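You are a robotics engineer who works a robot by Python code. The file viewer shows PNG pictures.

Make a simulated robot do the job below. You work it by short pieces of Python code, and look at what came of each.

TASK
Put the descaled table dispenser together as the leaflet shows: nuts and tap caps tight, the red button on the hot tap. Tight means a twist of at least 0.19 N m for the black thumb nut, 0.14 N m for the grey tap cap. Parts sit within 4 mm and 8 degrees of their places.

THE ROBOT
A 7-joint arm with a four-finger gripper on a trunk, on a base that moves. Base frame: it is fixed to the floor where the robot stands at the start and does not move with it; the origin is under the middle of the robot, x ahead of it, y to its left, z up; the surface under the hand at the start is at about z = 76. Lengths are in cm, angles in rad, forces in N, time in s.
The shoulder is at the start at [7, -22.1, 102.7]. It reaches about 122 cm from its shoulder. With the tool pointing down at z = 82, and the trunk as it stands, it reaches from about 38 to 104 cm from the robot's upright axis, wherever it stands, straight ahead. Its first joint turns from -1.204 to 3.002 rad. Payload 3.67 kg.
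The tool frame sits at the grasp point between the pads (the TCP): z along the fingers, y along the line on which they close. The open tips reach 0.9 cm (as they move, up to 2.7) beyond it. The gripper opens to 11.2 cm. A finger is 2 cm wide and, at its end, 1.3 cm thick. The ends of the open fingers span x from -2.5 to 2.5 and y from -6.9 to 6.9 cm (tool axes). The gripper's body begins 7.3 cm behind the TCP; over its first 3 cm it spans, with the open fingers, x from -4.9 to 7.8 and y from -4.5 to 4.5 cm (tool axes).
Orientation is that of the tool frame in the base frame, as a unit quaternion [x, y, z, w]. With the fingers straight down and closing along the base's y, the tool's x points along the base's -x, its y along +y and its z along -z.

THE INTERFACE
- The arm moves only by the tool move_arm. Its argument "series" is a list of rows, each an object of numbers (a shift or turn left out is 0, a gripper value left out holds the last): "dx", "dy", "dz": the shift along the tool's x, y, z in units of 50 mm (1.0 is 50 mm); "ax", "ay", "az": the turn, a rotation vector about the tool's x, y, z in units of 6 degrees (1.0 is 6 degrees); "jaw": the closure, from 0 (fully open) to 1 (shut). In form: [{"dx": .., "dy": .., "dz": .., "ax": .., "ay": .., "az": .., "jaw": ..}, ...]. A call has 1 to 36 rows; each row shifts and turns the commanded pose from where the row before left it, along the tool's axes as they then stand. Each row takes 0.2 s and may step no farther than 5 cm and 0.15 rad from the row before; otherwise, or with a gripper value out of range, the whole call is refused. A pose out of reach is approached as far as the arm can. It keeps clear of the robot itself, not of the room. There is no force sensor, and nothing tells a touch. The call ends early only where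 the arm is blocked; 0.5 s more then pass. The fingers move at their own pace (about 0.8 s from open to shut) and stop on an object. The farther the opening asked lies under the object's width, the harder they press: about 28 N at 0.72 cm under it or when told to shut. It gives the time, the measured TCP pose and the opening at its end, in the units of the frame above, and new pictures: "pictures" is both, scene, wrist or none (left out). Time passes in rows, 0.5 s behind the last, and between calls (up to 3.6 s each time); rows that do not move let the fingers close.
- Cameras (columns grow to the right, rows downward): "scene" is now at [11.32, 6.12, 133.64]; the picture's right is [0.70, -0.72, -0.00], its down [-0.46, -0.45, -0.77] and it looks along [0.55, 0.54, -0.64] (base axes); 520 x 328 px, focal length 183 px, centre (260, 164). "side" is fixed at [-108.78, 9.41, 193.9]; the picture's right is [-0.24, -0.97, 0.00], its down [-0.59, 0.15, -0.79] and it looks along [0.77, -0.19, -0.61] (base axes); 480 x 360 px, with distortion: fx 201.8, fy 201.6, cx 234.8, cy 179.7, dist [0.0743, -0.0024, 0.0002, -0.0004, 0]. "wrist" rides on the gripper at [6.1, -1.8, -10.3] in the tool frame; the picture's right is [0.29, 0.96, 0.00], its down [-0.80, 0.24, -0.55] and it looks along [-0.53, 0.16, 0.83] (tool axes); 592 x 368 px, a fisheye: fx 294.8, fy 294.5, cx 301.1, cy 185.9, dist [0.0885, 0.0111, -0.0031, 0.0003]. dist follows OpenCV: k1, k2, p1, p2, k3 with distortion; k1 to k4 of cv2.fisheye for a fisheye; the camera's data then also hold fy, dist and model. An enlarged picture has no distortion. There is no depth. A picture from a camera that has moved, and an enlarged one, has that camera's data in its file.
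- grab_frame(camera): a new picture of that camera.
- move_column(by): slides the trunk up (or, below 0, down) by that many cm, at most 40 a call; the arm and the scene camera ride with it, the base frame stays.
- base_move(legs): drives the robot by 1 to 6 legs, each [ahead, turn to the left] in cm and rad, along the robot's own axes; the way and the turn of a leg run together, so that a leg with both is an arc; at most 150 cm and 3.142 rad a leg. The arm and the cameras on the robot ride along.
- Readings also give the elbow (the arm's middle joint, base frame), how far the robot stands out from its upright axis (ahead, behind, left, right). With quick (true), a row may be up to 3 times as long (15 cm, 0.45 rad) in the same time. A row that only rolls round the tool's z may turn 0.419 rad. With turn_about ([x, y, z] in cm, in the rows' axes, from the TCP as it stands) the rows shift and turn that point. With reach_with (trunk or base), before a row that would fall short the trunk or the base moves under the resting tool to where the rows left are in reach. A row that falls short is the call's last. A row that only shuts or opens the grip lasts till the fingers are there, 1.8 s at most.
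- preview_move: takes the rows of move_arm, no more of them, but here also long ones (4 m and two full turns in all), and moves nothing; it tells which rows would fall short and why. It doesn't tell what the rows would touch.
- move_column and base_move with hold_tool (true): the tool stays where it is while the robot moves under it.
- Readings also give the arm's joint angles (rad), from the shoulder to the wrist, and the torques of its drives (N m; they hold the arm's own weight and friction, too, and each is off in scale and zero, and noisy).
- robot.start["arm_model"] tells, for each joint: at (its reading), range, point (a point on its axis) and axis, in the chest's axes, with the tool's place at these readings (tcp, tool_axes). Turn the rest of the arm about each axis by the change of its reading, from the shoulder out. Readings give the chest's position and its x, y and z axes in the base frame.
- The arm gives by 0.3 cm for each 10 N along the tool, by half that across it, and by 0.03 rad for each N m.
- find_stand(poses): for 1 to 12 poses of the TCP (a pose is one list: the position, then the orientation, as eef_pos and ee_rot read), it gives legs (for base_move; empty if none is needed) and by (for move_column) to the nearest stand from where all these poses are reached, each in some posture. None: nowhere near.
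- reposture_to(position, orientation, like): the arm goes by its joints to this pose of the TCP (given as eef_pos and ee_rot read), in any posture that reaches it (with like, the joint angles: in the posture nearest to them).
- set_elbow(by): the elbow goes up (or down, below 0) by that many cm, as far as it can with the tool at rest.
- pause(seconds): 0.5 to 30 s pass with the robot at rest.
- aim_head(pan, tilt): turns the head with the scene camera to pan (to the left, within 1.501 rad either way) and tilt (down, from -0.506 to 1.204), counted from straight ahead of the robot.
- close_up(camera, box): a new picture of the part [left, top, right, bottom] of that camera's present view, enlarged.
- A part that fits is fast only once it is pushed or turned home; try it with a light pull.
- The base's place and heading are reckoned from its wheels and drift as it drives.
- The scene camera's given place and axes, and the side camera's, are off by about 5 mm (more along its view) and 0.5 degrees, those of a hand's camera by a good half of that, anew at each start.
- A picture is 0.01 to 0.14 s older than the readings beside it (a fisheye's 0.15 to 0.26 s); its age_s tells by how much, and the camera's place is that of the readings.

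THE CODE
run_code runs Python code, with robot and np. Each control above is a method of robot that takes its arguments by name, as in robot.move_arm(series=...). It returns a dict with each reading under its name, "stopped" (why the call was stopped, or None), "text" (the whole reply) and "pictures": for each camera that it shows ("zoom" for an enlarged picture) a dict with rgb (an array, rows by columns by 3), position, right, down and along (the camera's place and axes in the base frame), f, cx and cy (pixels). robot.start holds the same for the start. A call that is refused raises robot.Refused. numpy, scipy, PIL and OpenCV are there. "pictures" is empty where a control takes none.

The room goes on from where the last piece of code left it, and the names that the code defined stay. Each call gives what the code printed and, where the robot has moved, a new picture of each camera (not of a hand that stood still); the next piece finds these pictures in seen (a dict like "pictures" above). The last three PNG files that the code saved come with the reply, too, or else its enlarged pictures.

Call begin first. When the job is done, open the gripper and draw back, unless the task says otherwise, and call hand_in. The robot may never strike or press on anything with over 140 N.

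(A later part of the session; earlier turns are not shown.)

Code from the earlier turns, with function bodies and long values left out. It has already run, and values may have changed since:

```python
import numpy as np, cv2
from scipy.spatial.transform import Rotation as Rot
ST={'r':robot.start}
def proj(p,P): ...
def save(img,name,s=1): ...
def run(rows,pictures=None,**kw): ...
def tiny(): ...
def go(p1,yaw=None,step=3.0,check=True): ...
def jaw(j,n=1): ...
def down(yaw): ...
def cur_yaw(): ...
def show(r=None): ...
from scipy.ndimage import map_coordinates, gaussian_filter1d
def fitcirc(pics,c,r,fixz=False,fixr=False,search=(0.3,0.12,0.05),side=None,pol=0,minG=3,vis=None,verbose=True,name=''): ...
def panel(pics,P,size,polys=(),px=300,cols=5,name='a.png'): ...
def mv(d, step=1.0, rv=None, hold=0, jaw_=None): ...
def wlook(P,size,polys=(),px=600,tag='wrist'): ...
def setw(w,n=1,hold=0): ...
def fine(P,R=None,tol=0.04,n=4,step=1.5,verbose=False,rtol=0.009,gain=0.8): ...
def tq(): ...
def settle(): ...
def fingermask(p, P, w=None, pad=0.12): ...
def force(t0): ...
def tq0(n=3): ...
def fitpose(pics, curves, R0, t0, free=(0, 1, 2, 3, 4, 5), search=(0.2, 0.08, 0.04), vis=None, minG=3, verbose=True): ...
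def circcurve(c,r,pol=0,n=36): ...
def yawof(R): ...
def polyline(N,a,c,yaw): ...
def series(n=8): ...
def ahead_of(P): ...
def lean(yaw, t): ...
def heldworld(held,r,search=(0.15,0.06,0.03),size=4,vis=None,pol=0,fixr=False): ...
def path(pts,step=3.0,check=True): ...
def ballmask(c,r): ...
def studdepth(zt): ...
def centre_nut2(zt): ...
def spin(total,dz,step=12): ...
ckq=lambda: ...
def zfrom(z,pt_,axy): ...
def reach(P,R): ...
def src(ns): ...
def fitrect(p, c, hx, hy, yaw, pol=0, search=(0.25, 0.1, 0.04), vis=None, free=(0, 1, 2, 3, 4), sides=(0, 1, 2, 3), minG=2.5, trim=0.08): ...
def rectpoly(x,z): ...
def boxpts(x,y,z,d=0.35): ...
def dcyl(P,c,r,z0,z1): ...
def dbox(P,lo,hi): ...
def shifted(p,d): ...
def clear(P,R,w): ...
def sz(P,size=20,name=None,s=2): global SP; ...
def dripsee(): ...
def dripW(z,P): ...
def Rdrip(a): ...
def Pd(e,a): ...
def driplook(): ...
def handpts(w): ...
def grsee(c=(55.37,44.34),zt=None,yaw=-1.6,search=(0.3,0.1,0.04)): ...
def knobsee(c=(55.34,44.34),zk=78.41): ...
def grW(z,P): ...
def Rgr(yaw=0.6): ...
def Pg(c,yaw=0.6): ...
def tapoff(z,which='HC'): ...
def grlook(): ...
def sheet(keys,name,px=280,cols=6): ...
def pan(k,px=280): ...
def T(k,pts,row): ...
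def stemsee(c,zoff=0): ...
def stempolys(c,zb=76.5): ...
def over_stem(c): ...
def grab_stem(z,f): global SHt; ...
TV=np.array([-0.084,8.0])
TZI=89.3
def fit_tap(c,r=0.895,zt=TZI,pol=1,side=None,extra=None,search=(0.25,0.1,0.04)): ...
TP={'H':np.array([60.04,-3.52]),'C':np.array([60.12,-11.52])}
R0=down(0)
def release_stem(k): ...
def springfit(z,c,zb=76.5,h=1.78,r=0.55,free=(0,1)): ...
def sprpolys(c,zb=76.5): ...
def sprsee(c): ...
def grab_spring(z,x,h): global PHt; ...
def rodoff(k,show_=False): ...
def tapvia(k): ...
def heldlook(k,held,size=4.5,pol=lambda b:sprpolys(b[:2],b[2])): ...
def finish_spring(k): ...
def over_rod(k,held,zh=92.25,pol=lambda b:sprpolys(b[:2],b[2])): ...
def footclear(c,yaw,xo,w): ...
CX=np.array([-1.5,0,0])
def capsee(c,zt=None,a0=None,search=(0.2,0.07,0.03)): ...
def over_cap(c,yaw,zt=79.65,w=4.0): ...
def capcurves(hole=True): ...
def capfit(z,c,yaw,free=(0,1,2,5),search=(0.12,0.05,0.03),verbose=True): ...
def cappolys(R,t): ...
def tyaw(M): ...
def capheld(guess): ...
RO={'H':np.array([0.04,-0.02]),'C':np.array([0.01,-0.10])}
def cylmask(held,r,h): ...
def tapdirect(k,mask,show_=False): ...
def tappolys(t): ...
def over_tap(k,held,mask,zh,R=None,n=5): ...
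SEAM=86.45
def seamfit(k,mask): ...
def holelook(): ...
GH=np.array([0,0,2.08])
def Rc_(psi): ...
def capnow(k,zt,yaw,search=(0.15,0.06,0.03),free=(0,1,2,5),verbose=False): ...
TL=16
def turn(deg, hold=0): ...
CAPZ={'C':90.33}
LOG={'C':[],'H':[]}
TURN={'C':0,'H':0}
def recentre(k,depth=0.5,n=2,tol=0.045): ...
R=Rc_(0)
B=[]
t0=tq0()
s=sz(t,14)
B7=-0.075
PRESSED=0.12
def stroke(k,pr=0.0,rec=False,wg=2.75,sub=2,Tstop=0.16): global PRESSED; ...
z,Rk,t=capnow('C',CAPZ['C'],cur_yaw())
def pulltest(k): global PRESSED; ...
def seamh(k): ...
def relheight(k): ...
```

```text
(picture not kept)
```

```python
tiny()
PH=-5.0
def phase(k):
    global PH
    z,Rk,t=capnow(k,CAPZ[k],cur_yaw()+PH);PH=(yawof(Rk)-tyaw(z['tR'])+15)%30-15;return PH
def recentre(k,depth=0.5,n=2,tol=0.045):
    global PH
    for i in range(n+1):
        settle();z,Rk,t=capnow(k,CAPZ[k],cur_yaw()+PH);g=z['tp']+z['tR']@GH;e=t-[0,0,depth]-g;PH=(yawof(Rk)-tyaw(z['tR'])+15)%30-15
        if i==n or (np.abs(e[:2]).max()<tol and abs(e[2])<0.08): break
        mv(e*0.85,0.15)
    CAPZ[k]=t[2];print('  cap',t,'e',e,'phase %.1f'%PH,'yaw %.1f'%tyaw(z['tR']));return z,Rk,t,PH
def seamh(k):
    z,Rk,t=capnow(k,CAPZ[k],cur_yaw()+PH);z2=wlook(np.r_[t[:2],87.5],5)
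    dh=np.arange(2.9,4.3,0.01);v=z2['position'][:2]-t[:2];a0=np.arctan2(v[1],v[0]);an=a0+np.linspace(-0.7,0.7,30);g=z2['rgb'].astype(np.float32).mean(2);pr=[]
    for d in dh:
        uv=proj(z2,np.c_[t[0]+1.3*np.cos(an),t[1]+1.3*np.sin(an),0*an+t[2]-d]);pr.append(map_coordinates(g,[uv[:,1]-.5,uv[:,0]-.5],order=1).mean())
    pr=np.array(pr);q=gaussian_filter1d(pr,1.5)-gaussian_filter1d(pr,6);return round(float(SEAM+dh[np.argmax(q[8:-8])+8]),2)
BACK=30.0
def stroke(k,pr=0.0,rec=False,wg=2.7,sub=3,Tstop=0.25):
    global PRESSED,BACK,PH
    setw(3.95,n=1,hold=2)
    if PRESSED: mv([0,0,PRESSED],0.15);PRESSED=0
    turn(-BACK);PH=(PH-BACK+15)%30-15
    if rec: recentre(k,n=1)
    t0=tq();setw(wg,n=3,hold=2)
    if pr: mv([0,0,-pr],0.15);PRESSED=pr
    p0=phase(k);A=float(np.clip(30+p0,22,30.5));Ts=[];BACK=0
    for i in range(sub):
        r=turn(A/sub);Ts.append(tq()[6]-B7);TURN[k]+=A/sub;BACK+=A/sub
        if Ts[-1]>Tstop: break
    F=force(t0);p1=phase(k);hz=seamh(k);LOG[k].append((TURN[k],np.mean(Ts),hz))
    print('turn %.0f'%TURN[k],'T',np.round(Ts,2),'F',np.round(F,1),'z %.2f'%hz,'phase %.1f %.1f'%(p0,p1),'w',ST['r']['gripper_width'],'yaw %.1f'%cur_yaw())
    return np.mean(Ts),p1-p0,max(Ts)
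for i in range(10):
    Tm,sl,Tx=stroke('C',rec=(i%2==0))
    if Tm>0.12 or sl>2.5 or Tx>0.25: break
```

```text
cap [ 60.026 -11.66   90.128] e [ 0.027 -0.002 -0.054] phase -4.1 yaw 14.5
turn 461 T [ 0.04 -0.04 -0.04] F [ 4.2  1.  -5.4] z 90.03 phase -4.3 -4.0 w 3.36 yaw -10.9
turn 487 T [0.08 0.   0.04] F [ 0.2  1.1 -2.4] z 90.04 phase -3.9 -0.6 w 3.38 yaw -11.2
at 1833 s; pictures: scene, wrist, side, t.png
```

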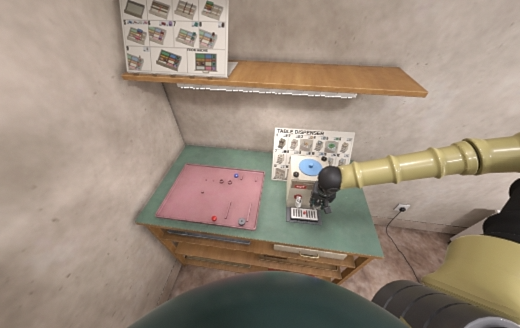

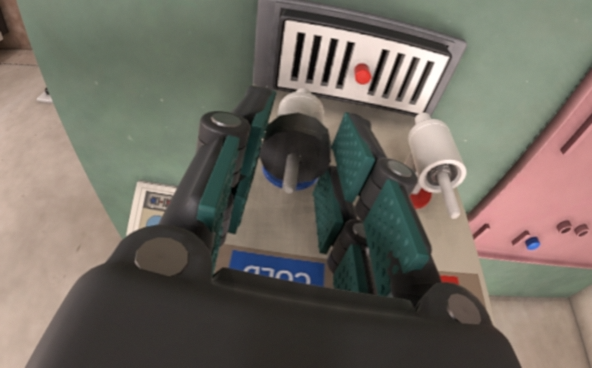

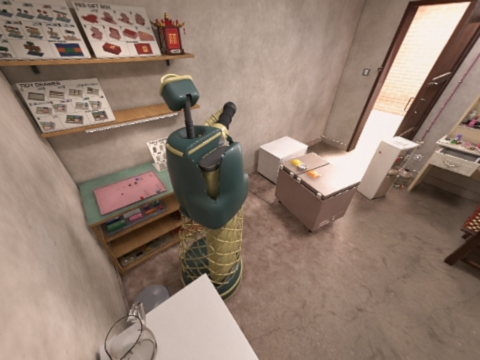

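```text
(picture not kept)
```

```python
tiny()
settle();ims=[]
for g in(-5,0,4):
    z,Rk,t=capnow('C',CAPZ['C'],cur_yaw()+g,verbose=True);print((yawof(Rk)-tyaw(z['tR'])+15)%30-15)
    im=panel([z],t,5,cappolys(Rk,t) if g>=0 else [],px=600,name=None);ims.append(255*(im/255)**0.6)
save(np.hstack(ims),'a.png')
```

```text
pose [ 59.601 -11.586  90.588] n 52 inl 0.96
0.16197536224431275
pose [ 59.766 -11.645  90.371] n 50 inl 0.94
-1.7619349961682502
pose [ 59.765 -11.645  90.375] n 50 inl 0.94
-1.7379049667111186
at 1833 s; pictures: scene, wrist, side, t.png, a.png
```

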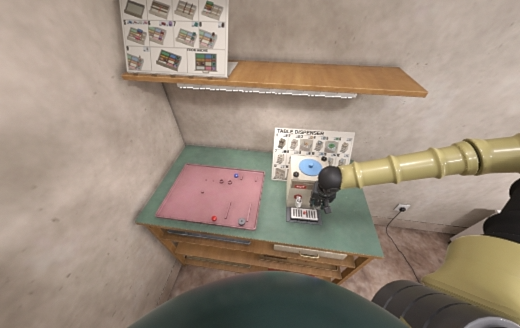

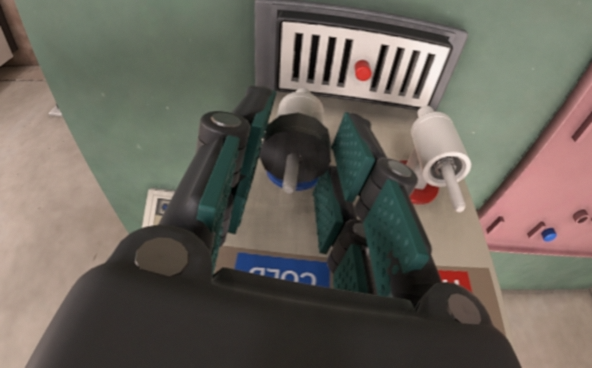

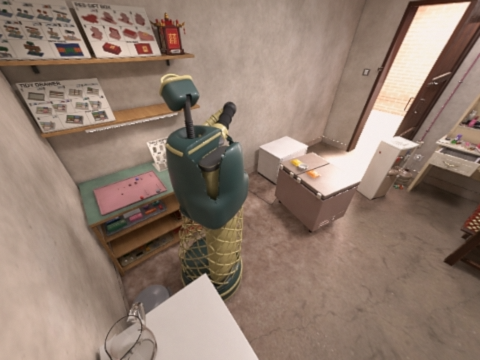

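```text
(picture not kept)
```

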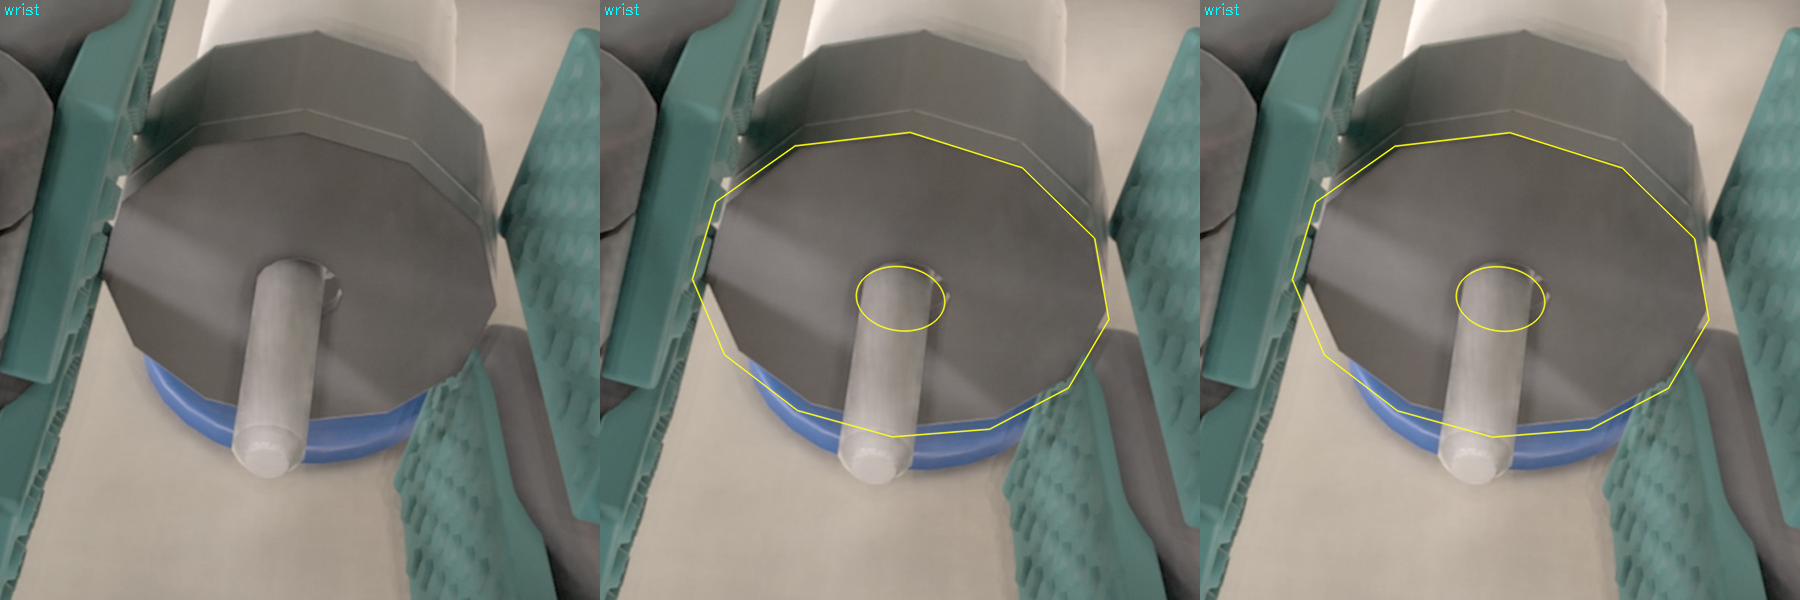

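```python
tiny()
def capcurves2(h=1.45):
    V=polyline(12,1.684,np.zeros(3),0);out=[]
    for i in range(12):
        P=V[i]+np.linspace(0.12,0.88,8)[:,None]*(V[i+1]-V[i]);m=P.mean(0)/1.684
        if m[0]>0.3: out.append((P,P*[1.05,1.05,1],1))
        elif m[0]<-0.3: Q=P-[0,0,h];out.append((Q,Q*[1.05,1.05,1],1))
        else: out.append((P,P*[1.05,1.05,1],0))
    return out
CAPH=1.45;CG=np.array([0,0,0.5])
def capnow(k,zt,yaw,search=(0.22,0.07,0.03),free=(0,1,2,5),verbose=False,near=True):
    z=wlook(np.r_[TP[k],zt-0.5],6);c=z['tp']+z['tR']@GH+CG if near else np.r_[TP[k],zt]
    rod=lambda p,P:np.linalg.norm(proj(p,P)-proj(p,np.r_[c[:2],c[2]+1.4]),axis=1)>0.55*p['f']/13
    R,t=fitpose([z],capcurves2(CAPH),Rot.from_euler('z',yaw,degrees=True).as_matrix(),c,free=free,search=search,vis=lambda p,P:fingermask(p,P,pad=0.03)&rod(p,P),minG=3,verbose=verbose)
    return z,R,t
ims=[]
for CAPH in(1.35,1.4,1.45,1.5):
    z,Rk,t=capnow('C',CAPZ['C'],cur_yaw(),verbose=True);print(CAPH,(yawof(Rk)-tyaw(z['tR'])+15)%30-15,t-z['tp']-z['tR']@GH)
    im=panel([z],t,5,cappolys(Rk,t)+[cappolys(Rk,t)[0]-[0,0,CAPH]],px=480,name=None);ims.append(255*(im/255)**0.6)
save(np.hstack(ims),'a.png')
```

```text
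pose [ 60.06  -11.61   89.981] n 64 inl 0.98
1.35 -0.043861460128775676 [ 0.046 -0.019  0.413]
pose [ 60.128 -11.607  89.926] n 64 inl 0.98
1.4 -0.021277892026404288 [ 0.113 -0.016  0.359]
pose [ 60.195 -11.604  89.872] n 63 inl 1.00
1.45 -0.042537644396368535 [ 0.181 -0.013  0.304]
pose [ 60.269 -11.599  89.812] n 63 inl 1.00
1.5 -0.0226729525165954 [ 0.255 -0.008  0.245]
at 1833 s; pictures: t.png, a.png
```

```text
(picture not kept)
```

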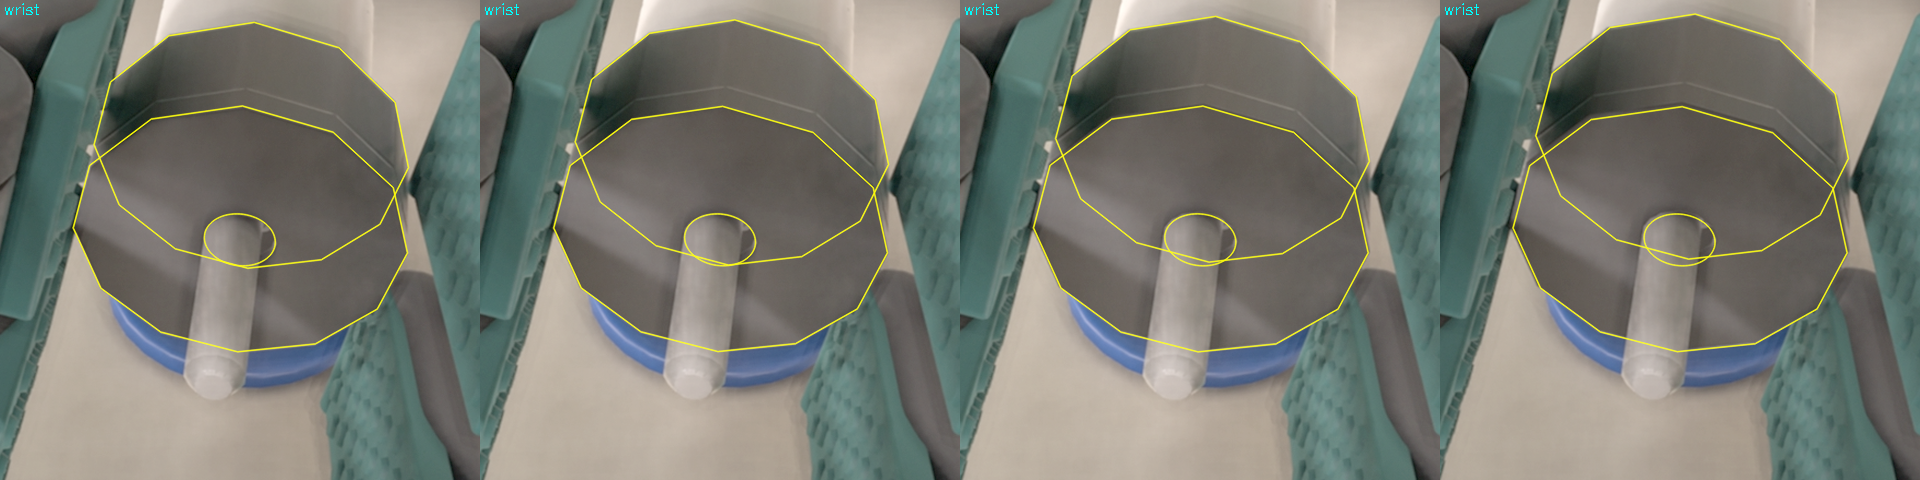

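```python
tiny()
CAPH=1.35;PH=0.0;CAPZ['C']=90.0
for i in range(14):
    Tm,sl,Tx=stroke('C',rec=(i%2==0))
    if Tm>0.11 or sl>2.5 or Tx>0.25: break
```

```text
cap [ 60.09  -11.66   90.132] e [-0.029  0.01  -0.015] phase 4.3 yaw 14.5
turn 517 T [-0.01 -0.02 -0.12] F [ 0.2  2.2 -4.7] z 89.96 phase 5.3 5.9 w 3.33 yaw -16.0
turn 548 T [-0.03  0.14  0.  ] F [-1.8  3.8 -2.3] z 89.95 phase 5.1 6.2 w 3.32 yaw -15.8
  cap [ 60.013 -11.672  89.999] e [-0.017 -0.03  -0.015] phase 5.4 yaw 14.8
turn 578 T [-0.02 -0.04 -0.08] F [-0.2  4.8 -1.8] z 89.93 phase 5.3 6.0 w 3.34 yaw -15.9
turn 609 T [0.05 0.04 0.1 ] F [-1.3  3.  -2.1] z 89.92 phase 5.6 6.2 w 3.34 yaw -15.9
  cap [ 59.984 -11.622  89.98 ] e [ 0.047 -0.066 -0.017] phase 5.7 yaw 14.6
turn 639 T [-0.03 -0.03  0.02] F [ 0.2  0.6 -1.2] z 89.90 phase 5.5 6.0 w 3.34 yaw -16.0
turn 670 T [ 0.05 -0.08 -0.16] F [-1.4  0.8 -5.2] z 89.88 phase 5.2 5.6 w 3.33 yaw -15.8
  cap [ 60.016 -11.541  89.872] e [-0.008  0.021  0.006] phase 5.4 yaw 14.4
turn 700 T [ 0.12 -0.01  0.  ] F [ 0.4 -0.1 -5.6] z 89.87 phase 5.3 6.1 w 3.32 yaw -16.0
turn 731 T [ 0.1  -0.02  0.02] F [ 0.9  0.9 -1.5] z 89.85 phase 5.1 5.9 w 3.29 yaw -16.4
  cap [ 60.039 -11.598  89.891] e [-0.077 -0.065  0.027] phase 5.1 yaw 14.2
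turn 761 T [-0.02  0.   -0.06] F [-1.2  0.7 -4.1] z 89.84 phase 5.0 5.8 w 3.32 yaw -16.1
turn 792 T [0.02 0.03 0.1 ] F [-0.   0.2 -2.6] z 89.82 phase 5.2 6.2 w 3.37 yaw -16.1
  cap [ 59.986 -11.634  90.017] e [-0.017  0.032  0.031] phase 5.5 yaw 14.1
turn 822 T [-0.02  0.08  0.02] F [-1.   4.1 -8.5] z 89.80 phase 5.3 6.2 w 3.31 yaw -16.0
turn 853 T [-0.08 -0.04 -0.03] F [-0.6  4.9 -5.1] z 89.79 phase 5.2 6.1 w 3.31 yaw -16.1
  cap [ 60.019 -11.617  89.961] e [-0.049  0.026 -0.006] phase 5.5 yaw 14.2
turn 883 T [0.05 0.   0.12] F [ 1.1  4.8 -2.1] z 89.77 phase 5.4 6.2 w 3.33 yaw -16.2
turn 904 T [0.22 0.26] F [-1.4  3.5 -4.4] z 89.76 phase 5.9 9.1 w 3.29 yaw -5.8
at 1932 s; pictures: scene, wrist, side, t.png
```

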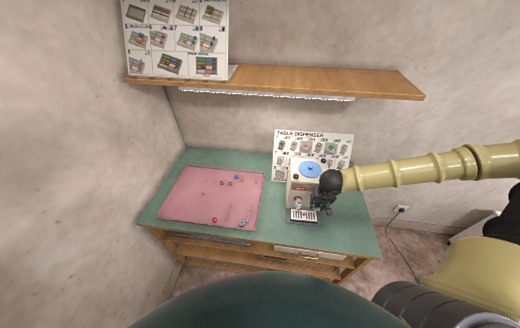

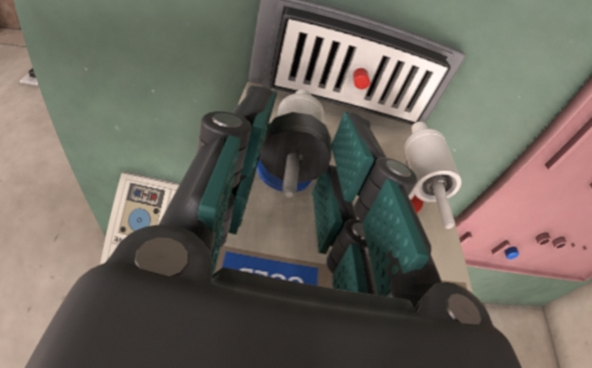

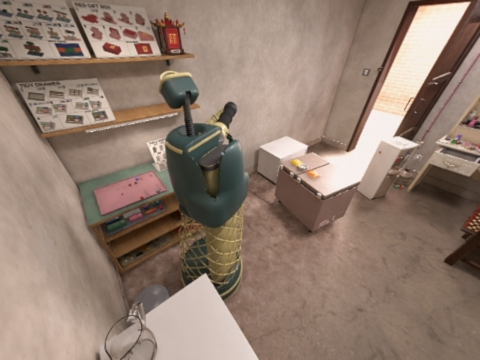

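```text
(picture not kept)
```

```python
tiny()
def tighten(k,n,step=3.0,Tmax=0.36):
    global BACK
    out=[]
    for i in range(n):
        if cur_yaw()-step<-17: print('end of stroke');break
        turn(step);BACK+=step;TURN[k]+=step;T=[tq()[6]-B7]
        for j in range(2): settle();T.append(tq()[6]-B7)
        z,Rk,t=capnow(k,CAPZ[k],cur_yaw()+PH);ph=phase(k);print('yaw %.1f'%tyaw(z['tR']),'cap %.1f'%yawof(Rk),'phase %.1f'%ph,'T',np.round(T,2),'mean %.2f'%np.mean(T),'z',seamh(k));out.append(np.mean(T))
        if np.mean(T)>Tmax: break
    return out
print([round(float(settle()['joint torques'][6]-B7),2) for i in range(4)])
jaw(1.0);settle();print(phase('C'));tighten('C',3);print(ST['r']['chest position'])
```

```text
[0.04, 0.18, 0.05, 0.11]
11.053164529208782
yaw -8.8 cap 2.5 phase 11.4 T [0.18 0.2  0.18] mean 0.18 z 89.76
yaw -11.8 cap 0.3 phase 12.1 T [0.15 0.2  0.12] mean 0.15 z 89.75
yaw -14.8 cap 0.2 phase 14.9 T [0.18 0.26 0.22] mean 0.21 z 89.76
[-3.11, 4.44, 130.49]
at 1939 s; pictures: scene, wrist, side, t.png
```

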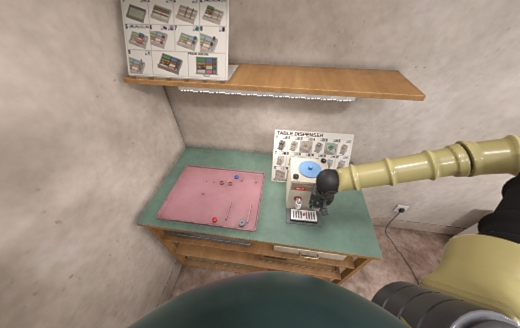

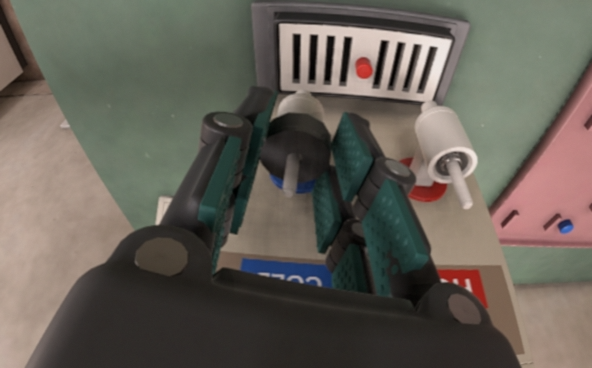

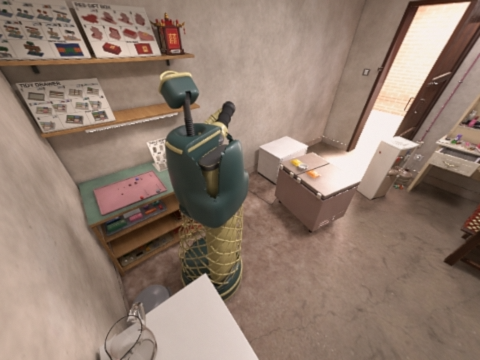

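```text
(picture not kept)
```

```python
tiny()
def regrip(k,back=None):
    global BACK,PH
    b=BACK if back is None else back
    setw(3.95,n=1,hold=2);turn(-b);PH=(PH-b+15)%30-15;BACK-=b;recentre(k,n=2)
    base=np.mean([settle()['joint torques'][6] for i in range(4)]);print('open baseline %.3f'%base)
    setw(3.4,n=2,hold=1);jaw(1.0);settle();print('w',ST['r']['gripper_width'],'phase %.1f'%phase(k),'T',np.round([settle()['joint torques'][6]-B7 for i in range(3)],2))
regrip('C',29.5);tighten('C',9,Tmax=0.31)
```

```text
cap [ 59.97  -11.599  89.859] e [ 0.041  0.022 -0.017] phase -13.9 yaw 14.2
open baseline -0.035
w 3.28 phase -14.2 T [0.02 0.   0.08]
yaw 11.7 cap 0.2 phase -11.5 T [0.48 0.3  0.3 ] mean 0.36 z 89.73
at 1951 s; pictures: scene, wrist, side, t.png
```

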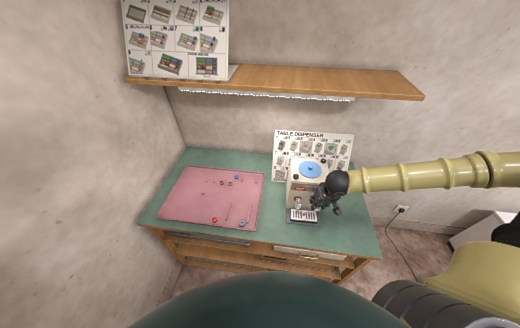

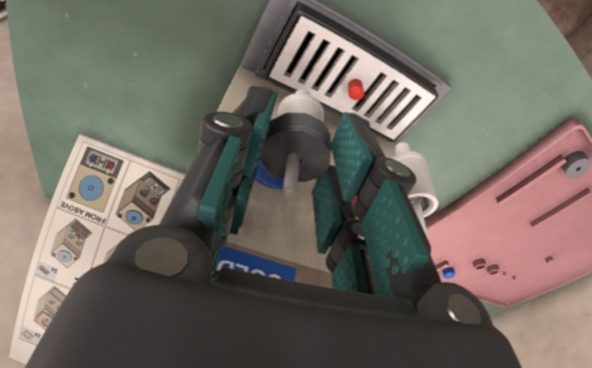

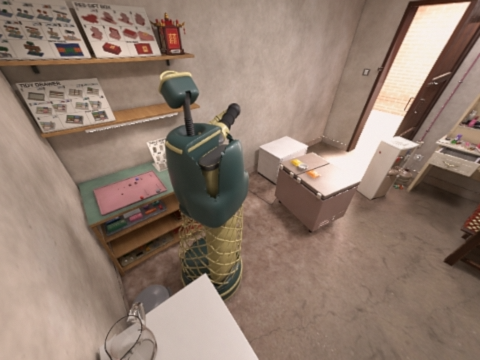

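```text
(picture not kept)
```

```python
tiny()
setw(4.0,n=2,hold=2);settle();z,Rk,t=capnow('C',CAPZ['C'],0.2);print(t,yawof(Rk),seamh('C'))
turn(11.7);mv([-0.6,0,4.2],0.6);CAPZ['C']=89.75
go((57.5,-8,98),0);go((58.3,-5.5,98),0);setw(11.18);settle()
z,f,g=fit_tap(TP['H']);print('hot',g)
z,Rk,t=capnow('C',89.75,0.2,near=False,search=(0.3,0.1,0.04),verbose=True);print(yawof(Rk),g[:2]-t[:2])
z=wlook((60,-7.5,88),16);s=sz((60,-7.5,86),20);panel([z,s],(60,-7.5,87),15,px=750,name='a.png');show()
```

```text
[ 60.039 -11.655  89.849] 0.32847366821198387 89.74
hot [60.068 -3.408 88.933  0.895]
pose [ 59.938 -11.659  89.865] n 72 inl 0.96
0.3236204186758577 [0.129 8.251]
t 1957.9 T [58.154 -5.615 97.94 ] yaw 0.3 z [-0.006 -0.001 -1.   ] w 11.21 q [ 2.204  1.145  0.641  2.334 -1.616 -1.155  1.443] stop None
at 1958 s; pictures: scene, wrist, side, t.png, a.png
```

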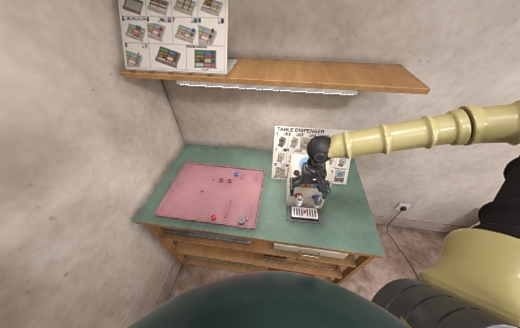

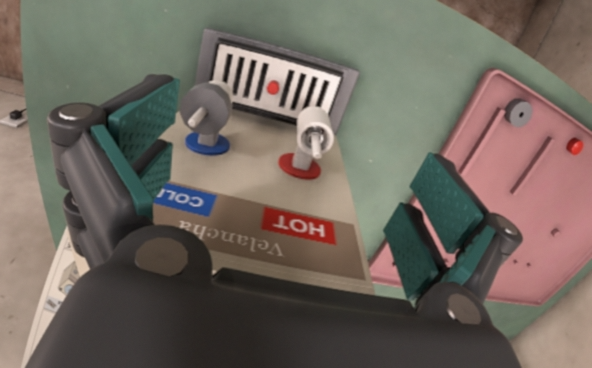

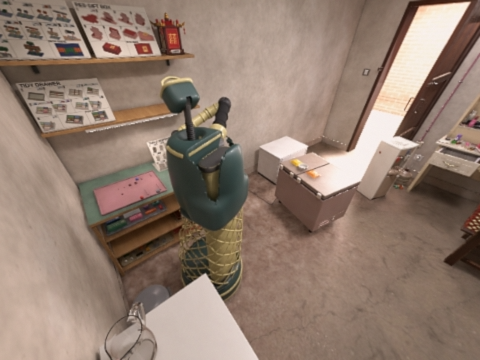

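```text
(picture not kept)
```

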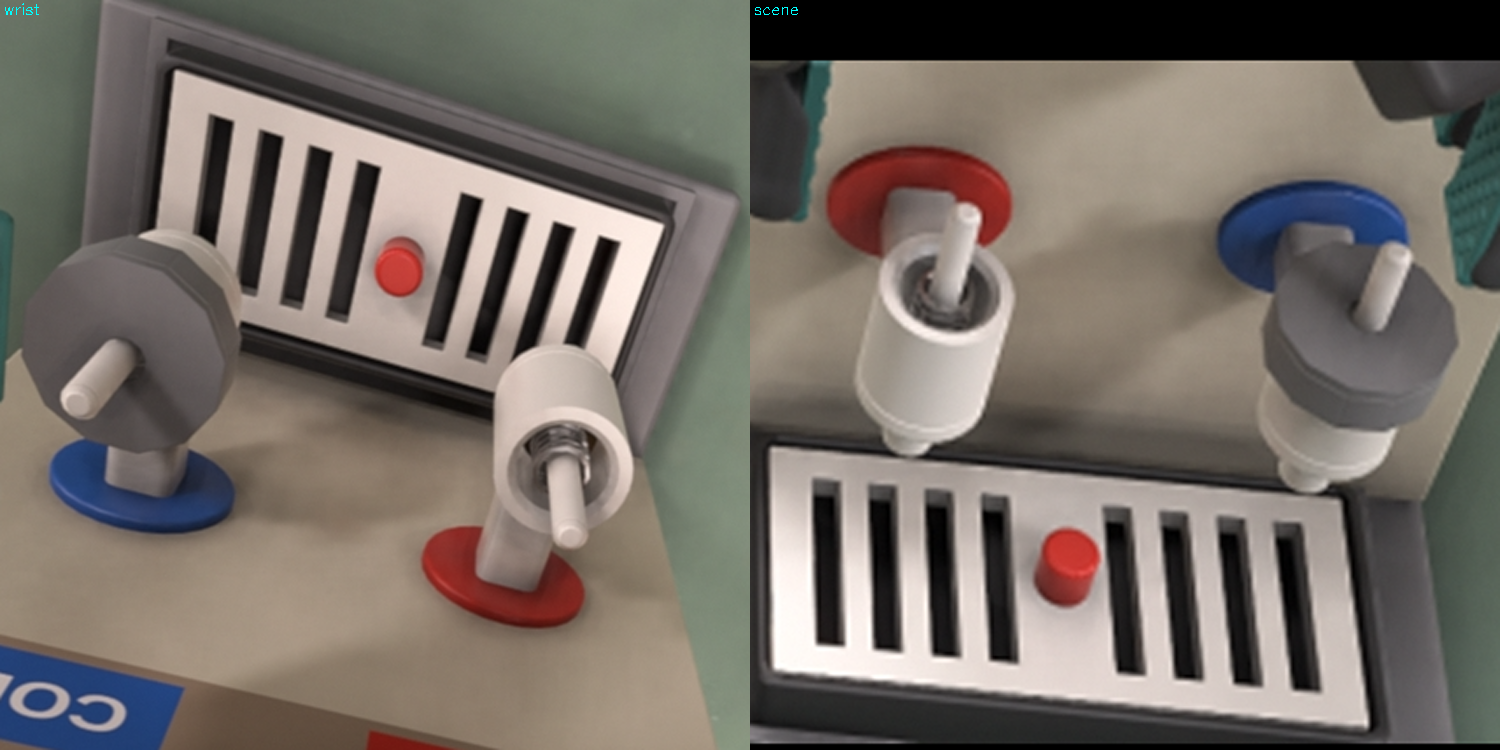

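```python
tiny()
go((57,-5,99),0);go((57,12,99),0);go((56,22,88),-5.6)
def trayfit(c,yaw,zt=77.88,free=(0,1,2,5)):
    z=wlook(np.r_[c[:2],zt-0.4],6)
    R,t=fitpose([z],capcurves(),Rot.from_euler('z',yaw,degrees=True).as_matrix(),np.r_[c[:2],zt],free=(0,1,5),search=(0.3,0.1),vis=lambda p,P:fingermask(p,P,pad=0.03),minG=2,verbose=False)
    R,t=fitpose([z],capcurves(),R,t,free=free,search=(0.08,0.04),vis=lambda p,P:fingermask(p,P,pad=0.03),minG=1.5,verbose=False);return z,R,t
def over_cap(c,yaw,X,depth,w=4.0):
    R=down(yaw);setw(w);fine(np.r_[c[:2],83]-R.apply(X),R,tol=0.15,n=1,step=1.5);t0=None;t=np.r_[c[:2],77.88]
    for hz,st in((1.1,0.4),(0.35,0.25),(0,0.15),(0,0.15)):
        settle();z,Rk,t=trayfit(t,yaw);h=z['tp']+z['tR']@X;e=t+[0,0,2.69-depth+hz]-h;print('cap',t,'%.1f'%yawof(Rk),'e',e)
        if t0 is None: t0=tq0()
        if abs(e[2])<0.06: e[2]=0
        if np.abs(e).max()>0.05:
            mv(e,st);F=force(t0);print(F)
            if F[2]>4: mv([0,0,0.2],0.1);print('contact');break
    settle();z,Rk,t=trayfit(t,yaw);print('in tool',z['tR'].T@(t-z['tp']));s=sz(np.r_[c[:2],78],12)
    panel([z,s],t,7,cappolys(Rk,t),px=650,name='a.png');show();return z,Rk,t
z,Rk,t=over_cap((53.05,21.88),-5.6,np.array([1.5,0,0]),0.36)
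```

```text
fine 1 err [ 0.059 -0.023  0.039] rot [ 3.394 -7.551  3.296]
cap [53.069 22.002 77.828] -5.6 e [ 0.095  0.098 -1.761]
[ 1.076  0.401 -1.22 ]
cap [53.084 21.974 77.755] -5.5 e [-0.016 -0.065 -0.765]
[ 0.6   -0.266 -0.56 ]
cap [53.084 21.92  77.752] -5.6 e [-0.017  0.082 -0.384]
[-0.154  0.06   3.278]
cap [53.131 21.894 77.714] -5.5 e [ 0.046 -0.031 -0.126]
[ 0.442 -0.491  8.728]
contact
in tool [ 1.476 -0.029  2.461]
t 1971.9 T [54.63  21.816 80.16 ] yaw -5.8 z [-0.005 -0.003 -1.   ] w 3.99 q [ 1.728  0.431  0.808  2.011 -1.747 -0.883  2.054] stop None
at 1972 s; pictures: scene, wrist, side, t.png, a.png
```

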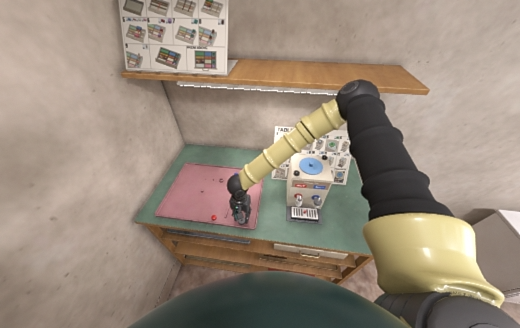

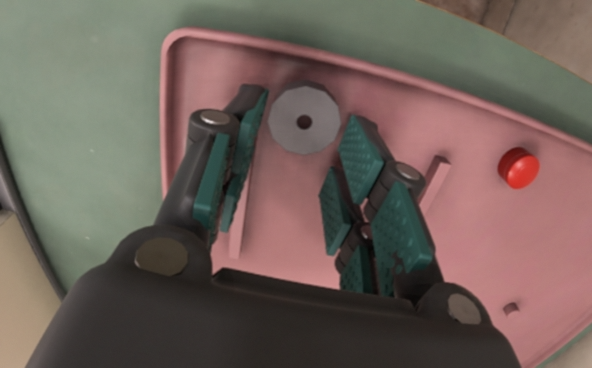

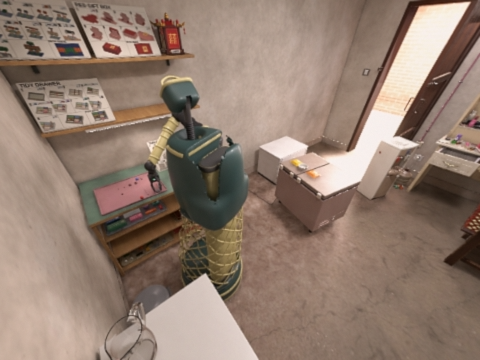

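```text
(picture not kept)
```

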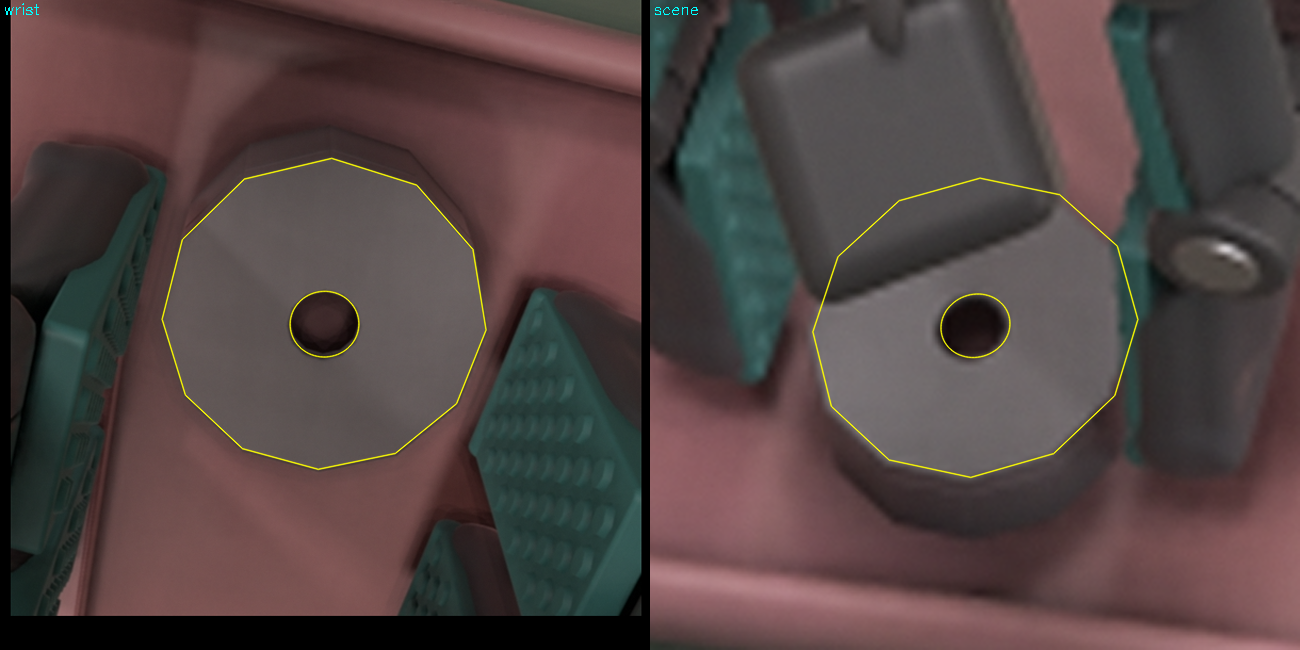

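```python
tiny()
t0=tq0();setw(3.5,n=2,hold=1);setw(3.05,n=3,hold=2);print(ST['r']['gripper_width'],force(t0))
mv([0.5,1.5,0],0.25);print(force(t0));settle();z,Rk,t=trayfit((53.6,23.4),-5.6);print(t,z['tR'].T@(t-z['tp']))
mv([3.5,1.4,0],0.4);print(force(t0));setw(4.0,n=2,hold=1);mv([0,0,2.5],0.6);settle()
z,Rk,t=trayfit((57.1,24.8),-5.6);print(t,yawof(Rk));panel([z],t,7,cappolys(Rk,t),px=650,name='a.png');
```

```text
3.41 [-0.216 -2.795  3.255]
[-0.762 -1.581  1.339]
[53.554 23.435 77.793] [1.562 0.005 2.397]
[-0.625 -0.88  -4.311]
[57.059 24.86  77.767] -5.807653374694975
at 1983 s; pictures: scene, wrist, side, t.png, a.png
```

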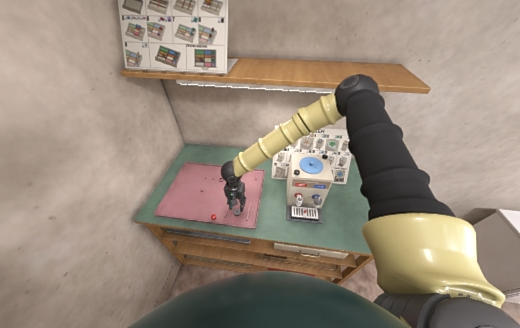

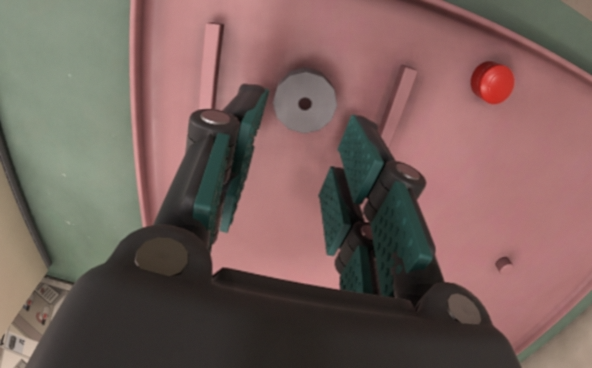

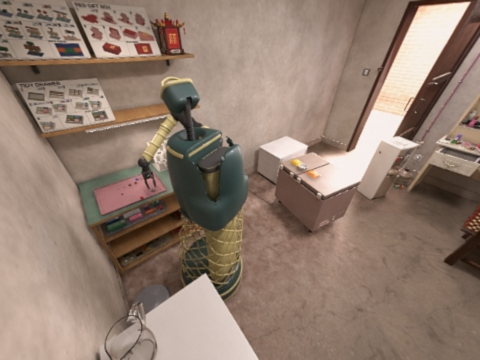

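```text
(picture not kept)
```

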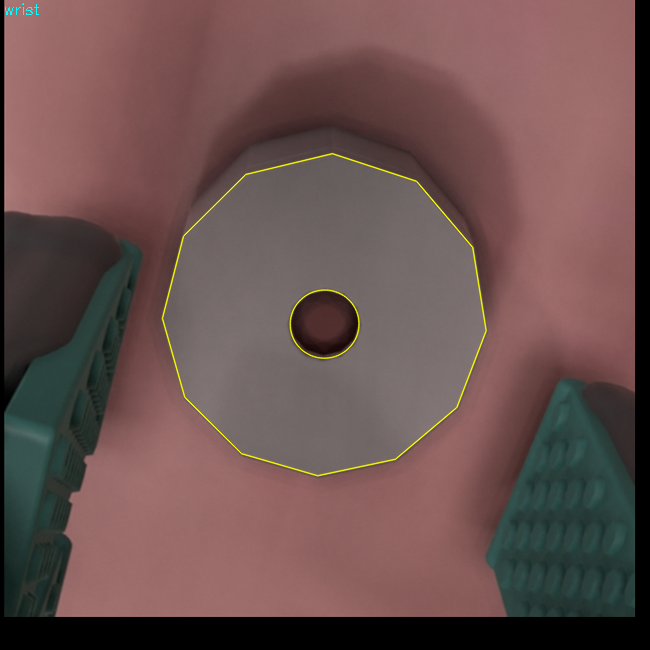

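```python
tiny()
z,Rk,t=over_cap((57.06,24.86),-5.8,CX,0.85)
setw(3.6,n=2,hold=1);setw(2.7,n=5,hold=2);settle();show()
mv([0,0,1.0],0.2);mv([0,0,3],1);settle()
KH,z,Rc,t=capheld(np.array([-1.5,0,1.84]));panel([z],t,5,cappolys(Rc,t),px=600,name='b.png')
R6,t6=capfit(z,t,yawof(Rc),free=(0,1,2,3,4,5),search=(0.05,0.03));print('tilt',z['tR'].T@R6[:,2],z['tR'].T@(t6-z['tp']))
```

```text
fine 1 err [ 0.144  0.176 -0.048] rot [ 6.453 -4.639  2.445]
cap [56.933 24.834 77.753] -5.6 e [ 0.042  0.119 -2.342]
[ 0.101 -0.017 -0.252]
cap [56.954 24.873 77.852] -5.6 e [-0.013 -0.04  -0.604]
[-0.502 -0.308  0.699]
cap [56.954 24.907 77.863] -5.5 e [ 0.005  0.032 -0.343]
[ 0.245 -0.1    0.241]
cap [56.973 24.894 77.835] -5.4 e [-0.032 -0.04  -0.042]
in tool [-1.476 -0.012  1.876]
t 1991.4 T [55.461 25.031 79.76 ] yaw -5.9 z [-0.008 -0.006 -1.   ] w 3.98 q [ 1.723  0.382  0.84   1.953 -1.689 -0.899  2.026] stop None
t 1994.6 T [55.535 25.075 79.72 ] yaw -5.9 z [-0.008 -0.006 -1.   ] w 3.37 q [ 1.723  0.382  0.838  1.951 -1.689 -0.897  2.026] stop None
pose [57.078 24.884 81.807] n 68 inl 1.00
cap in hand [-1.506 -0.003  1.845] phase 0.6
pose [57.111 24.893 81.751] n 68 inl 1.00
tilt [ 0.017 -0.006 -1.   ] [-1.538  0.009  1.9  ]
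at 1998 s; pictures: scene, wrist, side, t.png, a.png, b.png
```

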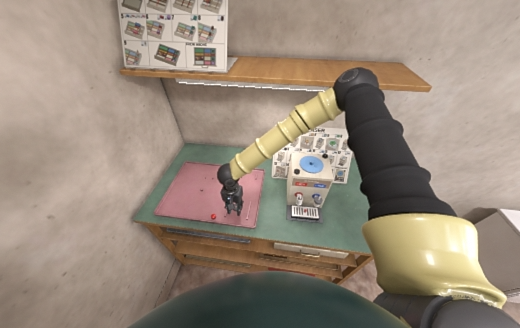

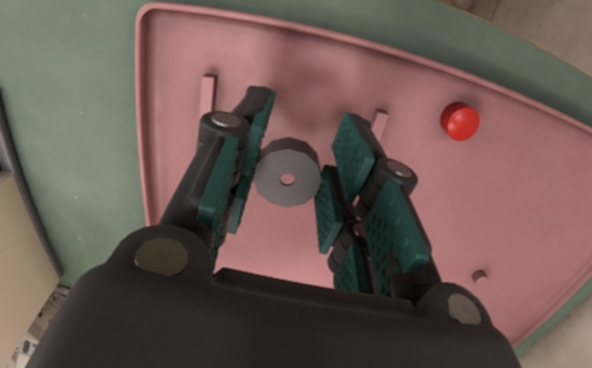

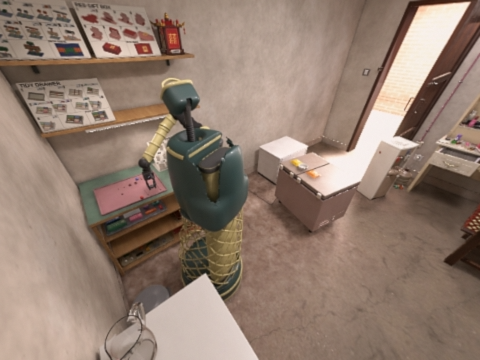

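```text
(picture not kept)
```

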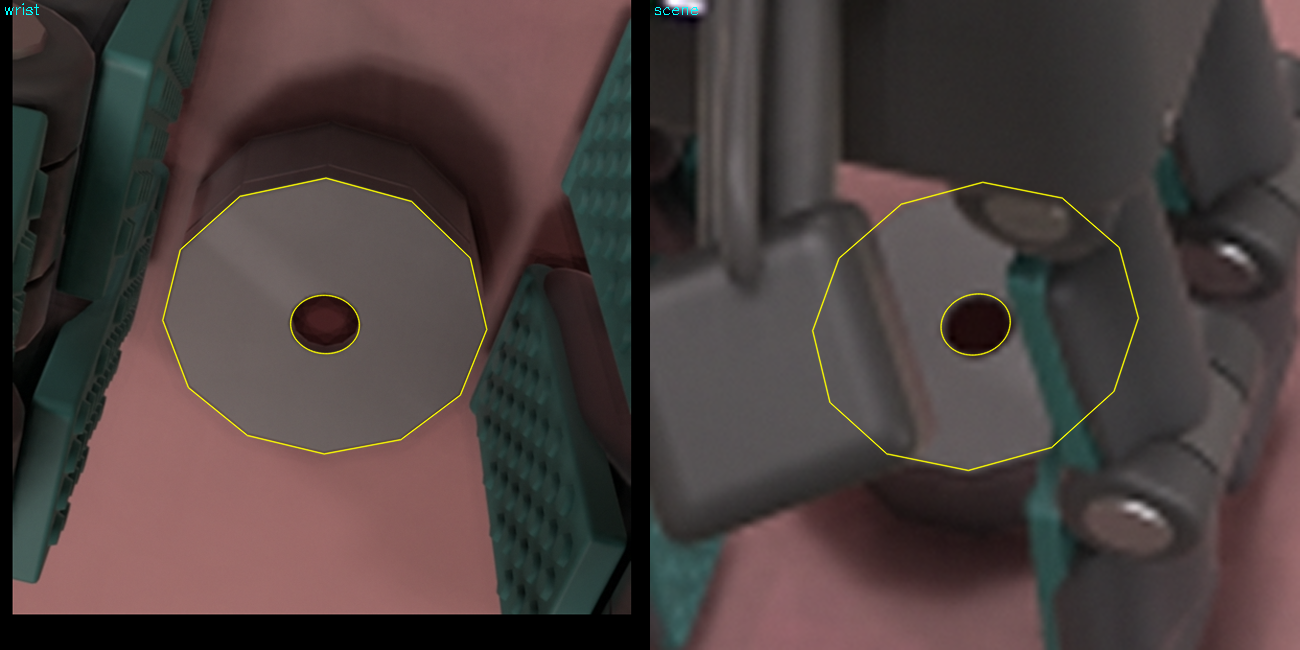

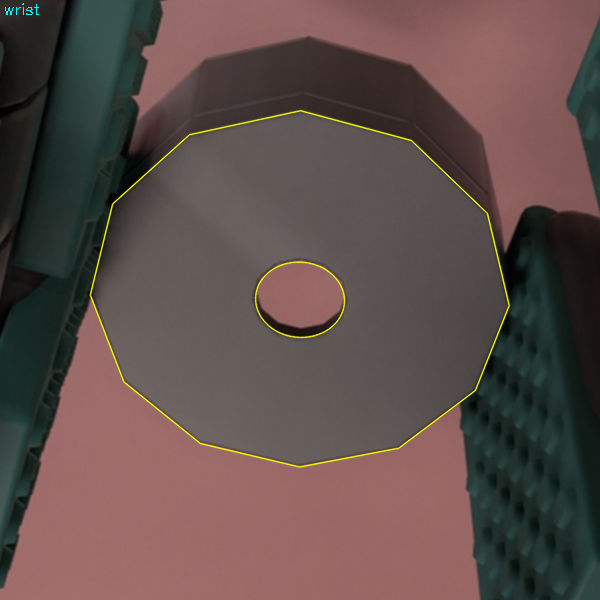

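```python
tiny()
KH=np.array([-1.52,0.0,1.87]);n=R0.apply([0.009,-0.005,-1]);RH=Rot.from_rotvec(np.cross(n/np.linalg.norm(n),[0,0,1]))*R0;print(RH.apply([0,0,1]))
go((57,18,97),0);go((57.5,8,99),0);go((60.3,2.6,99.0),0);settle()
try:
    t=tapdirect('H',lambda p,P:np.ones(len(P),bool));z2=wlook(t+[0,0,2.58],1.8)
    q=fitcirc([z2],t+[0,0,2.58],0.18,fixz=True,search=(0.1,0.05,0.025),verbose=False,minG=1.5);print('tap',t,'rod off',q[:2]-t[:2],q[3])
except Exception as e: print(e)
im=over_tap('H',KH,cylmask(KH,1.8,1.4),94.8,R=RH);save(im,'a.png');show()
```

```text
[-0.009 -0.005 -1.   ]
tap [59.978 -3.649 89.319] rod off [ 0.061 -0.035] 0.18023523516812798
fine 1 err [ 0.086 -0.069 -0.013] rot [-8.003  2.015  4.249]
  tap [60.17  -3.359 88.769] e [ 0.255  0.078 -1.158]
  tap [60.766 -3.325 87.446] e [ 0.5    0.097 -1.326]
  tap [60.762 -3.334 87.501] e [-0.068 -0.053 -0.003]
  tap [60.688 -3.293 87.621] e [-0.025 -0.004  0.011]
t 2009.1 T [59.327 -3.344 94.99 ] yaw -0.3 z [-0.007  0.006 -1.   ] w 3.37 q [ 2.14   1.054  0.632  2.29  -1.639 -1.068  1.494] stop None
at 2009 s; pictures: scene, wrist, side, t.png, a.png
```

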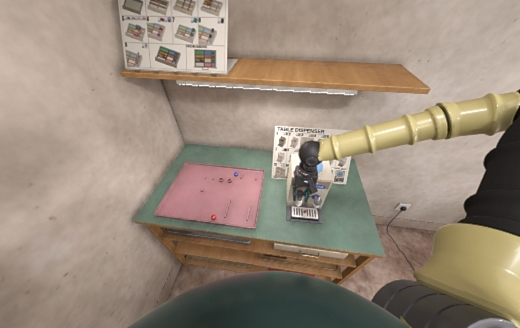

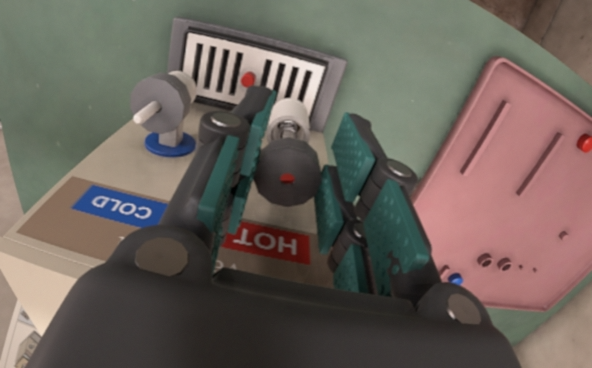

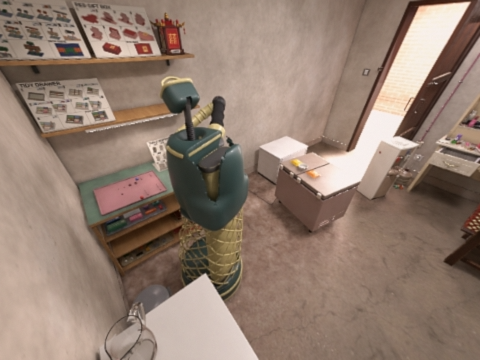

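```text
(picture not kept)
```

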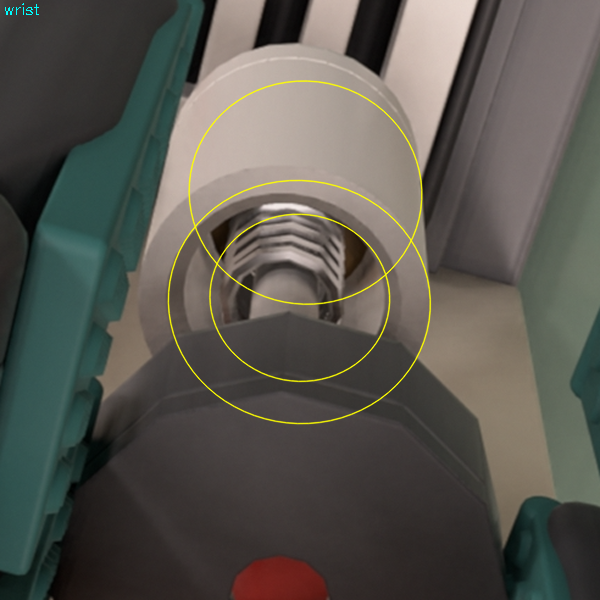

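```python
tiny()
mv([-0.35,-0.1,1.7],0.4)
def capref():
    z=wlook(np.r_[TP['C'],89.3],6);c=np.r_[TP['C'],89.75];rod=lambda p,P:np.linalg.norm(proj(p,P)-proj(p,c+[0,0,1.9]),axis=1)>0.6*p['f']/16
    vis=lambda p,P:fingermask(p,P,pad=0.1)&rod(p,P);Rq=Rot.from_euler('z',0.3,degrees=True).as_matrix()
    R,t=fitpose([z],capcurves(),Rq,c,free=(0,1),search=(0.3,0.1),vis=vis,minG=3,verbose=False)
    R,t=fitpose([z],capcurves(),R,t,free=(0,1,2),search=(0.06,0.03),vis=vis,minG=2,verbose=False);return z,R,t
def hotsee(mask):
    zc,Rk,tc=capref();assert abs(tc[2]-89.75)<0.35,tc
    t=np.r_[tc[:2]+TV,tc[2]-0.45];z=wlook(t-[0,0,0.8],6);vis=lambda p,P:fingermask(p,P)&mask(p,P)
    _,t2=fitpose([z],[circcurve([0,0,0],0.895,pol=1,n=72),circcurve([0,0,0.16],1.295,n=72)],np.eye(3),t,free=(0,1),search=(0.08,0.035),vis=vis,minG=2,verbose=False)
    print('   via cold',t,'direct',t2[:2]);return z,t,t2,zc,Rk,tc
RO['H']=np.array([0.05,-0.03]);mk=cylmask(KH,1.8,1.4)
fine(np.r_[TP['H'],94.8]-RH.apply(KH),RH,tol=0.12,n=1,step=0.5)
for i in range(4):
    settle();z,t,t2,zc,Rk,tc=hotsee(mk);h=z['tp']+z['tR']@KH;e=np.r_[(t[:2]+t2[:2])/2+RO['H']-h[:2],94.8+t[2]-TZI-h[2]];print('e',e)
    if np.abs(e[:2]).max()<0.035 or i==3: break
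    assert np.abs(e).max()<0.5;mv(np.r_[e[:2]*0.85,0],0.2)
save(np.hstack([panel([z],t,6,tappolys(t2),px=600,name=None),panel([zc],tc,6,cappolys(Rk,tc),px=600,name=None)]),'a.png');show()
```

```text
fine 1 err [-0.05   0.053  0.051] rot [-8.481  1.743  4.416]
   via cold [59.917 -3.672 89.34 ] direct [59.877 -3.692]
e [-0.173 -0.15   0.095]
   via cold [59.927 -3.637 89.377] direct [59.884 -3.673]
e [-0.033  0.009  0.143]
t 2012.4 T [58.537 -3.731 96.64 ] yaw -0.3 z [-0.007  0.006 -1.   ] w 3.37 q [ 2.182  1.073  0.627  2.316 -1.616 -1.096  1.489] stop None
at 2012 s; pictures: scene, wrist, side, t.png, a.png
```

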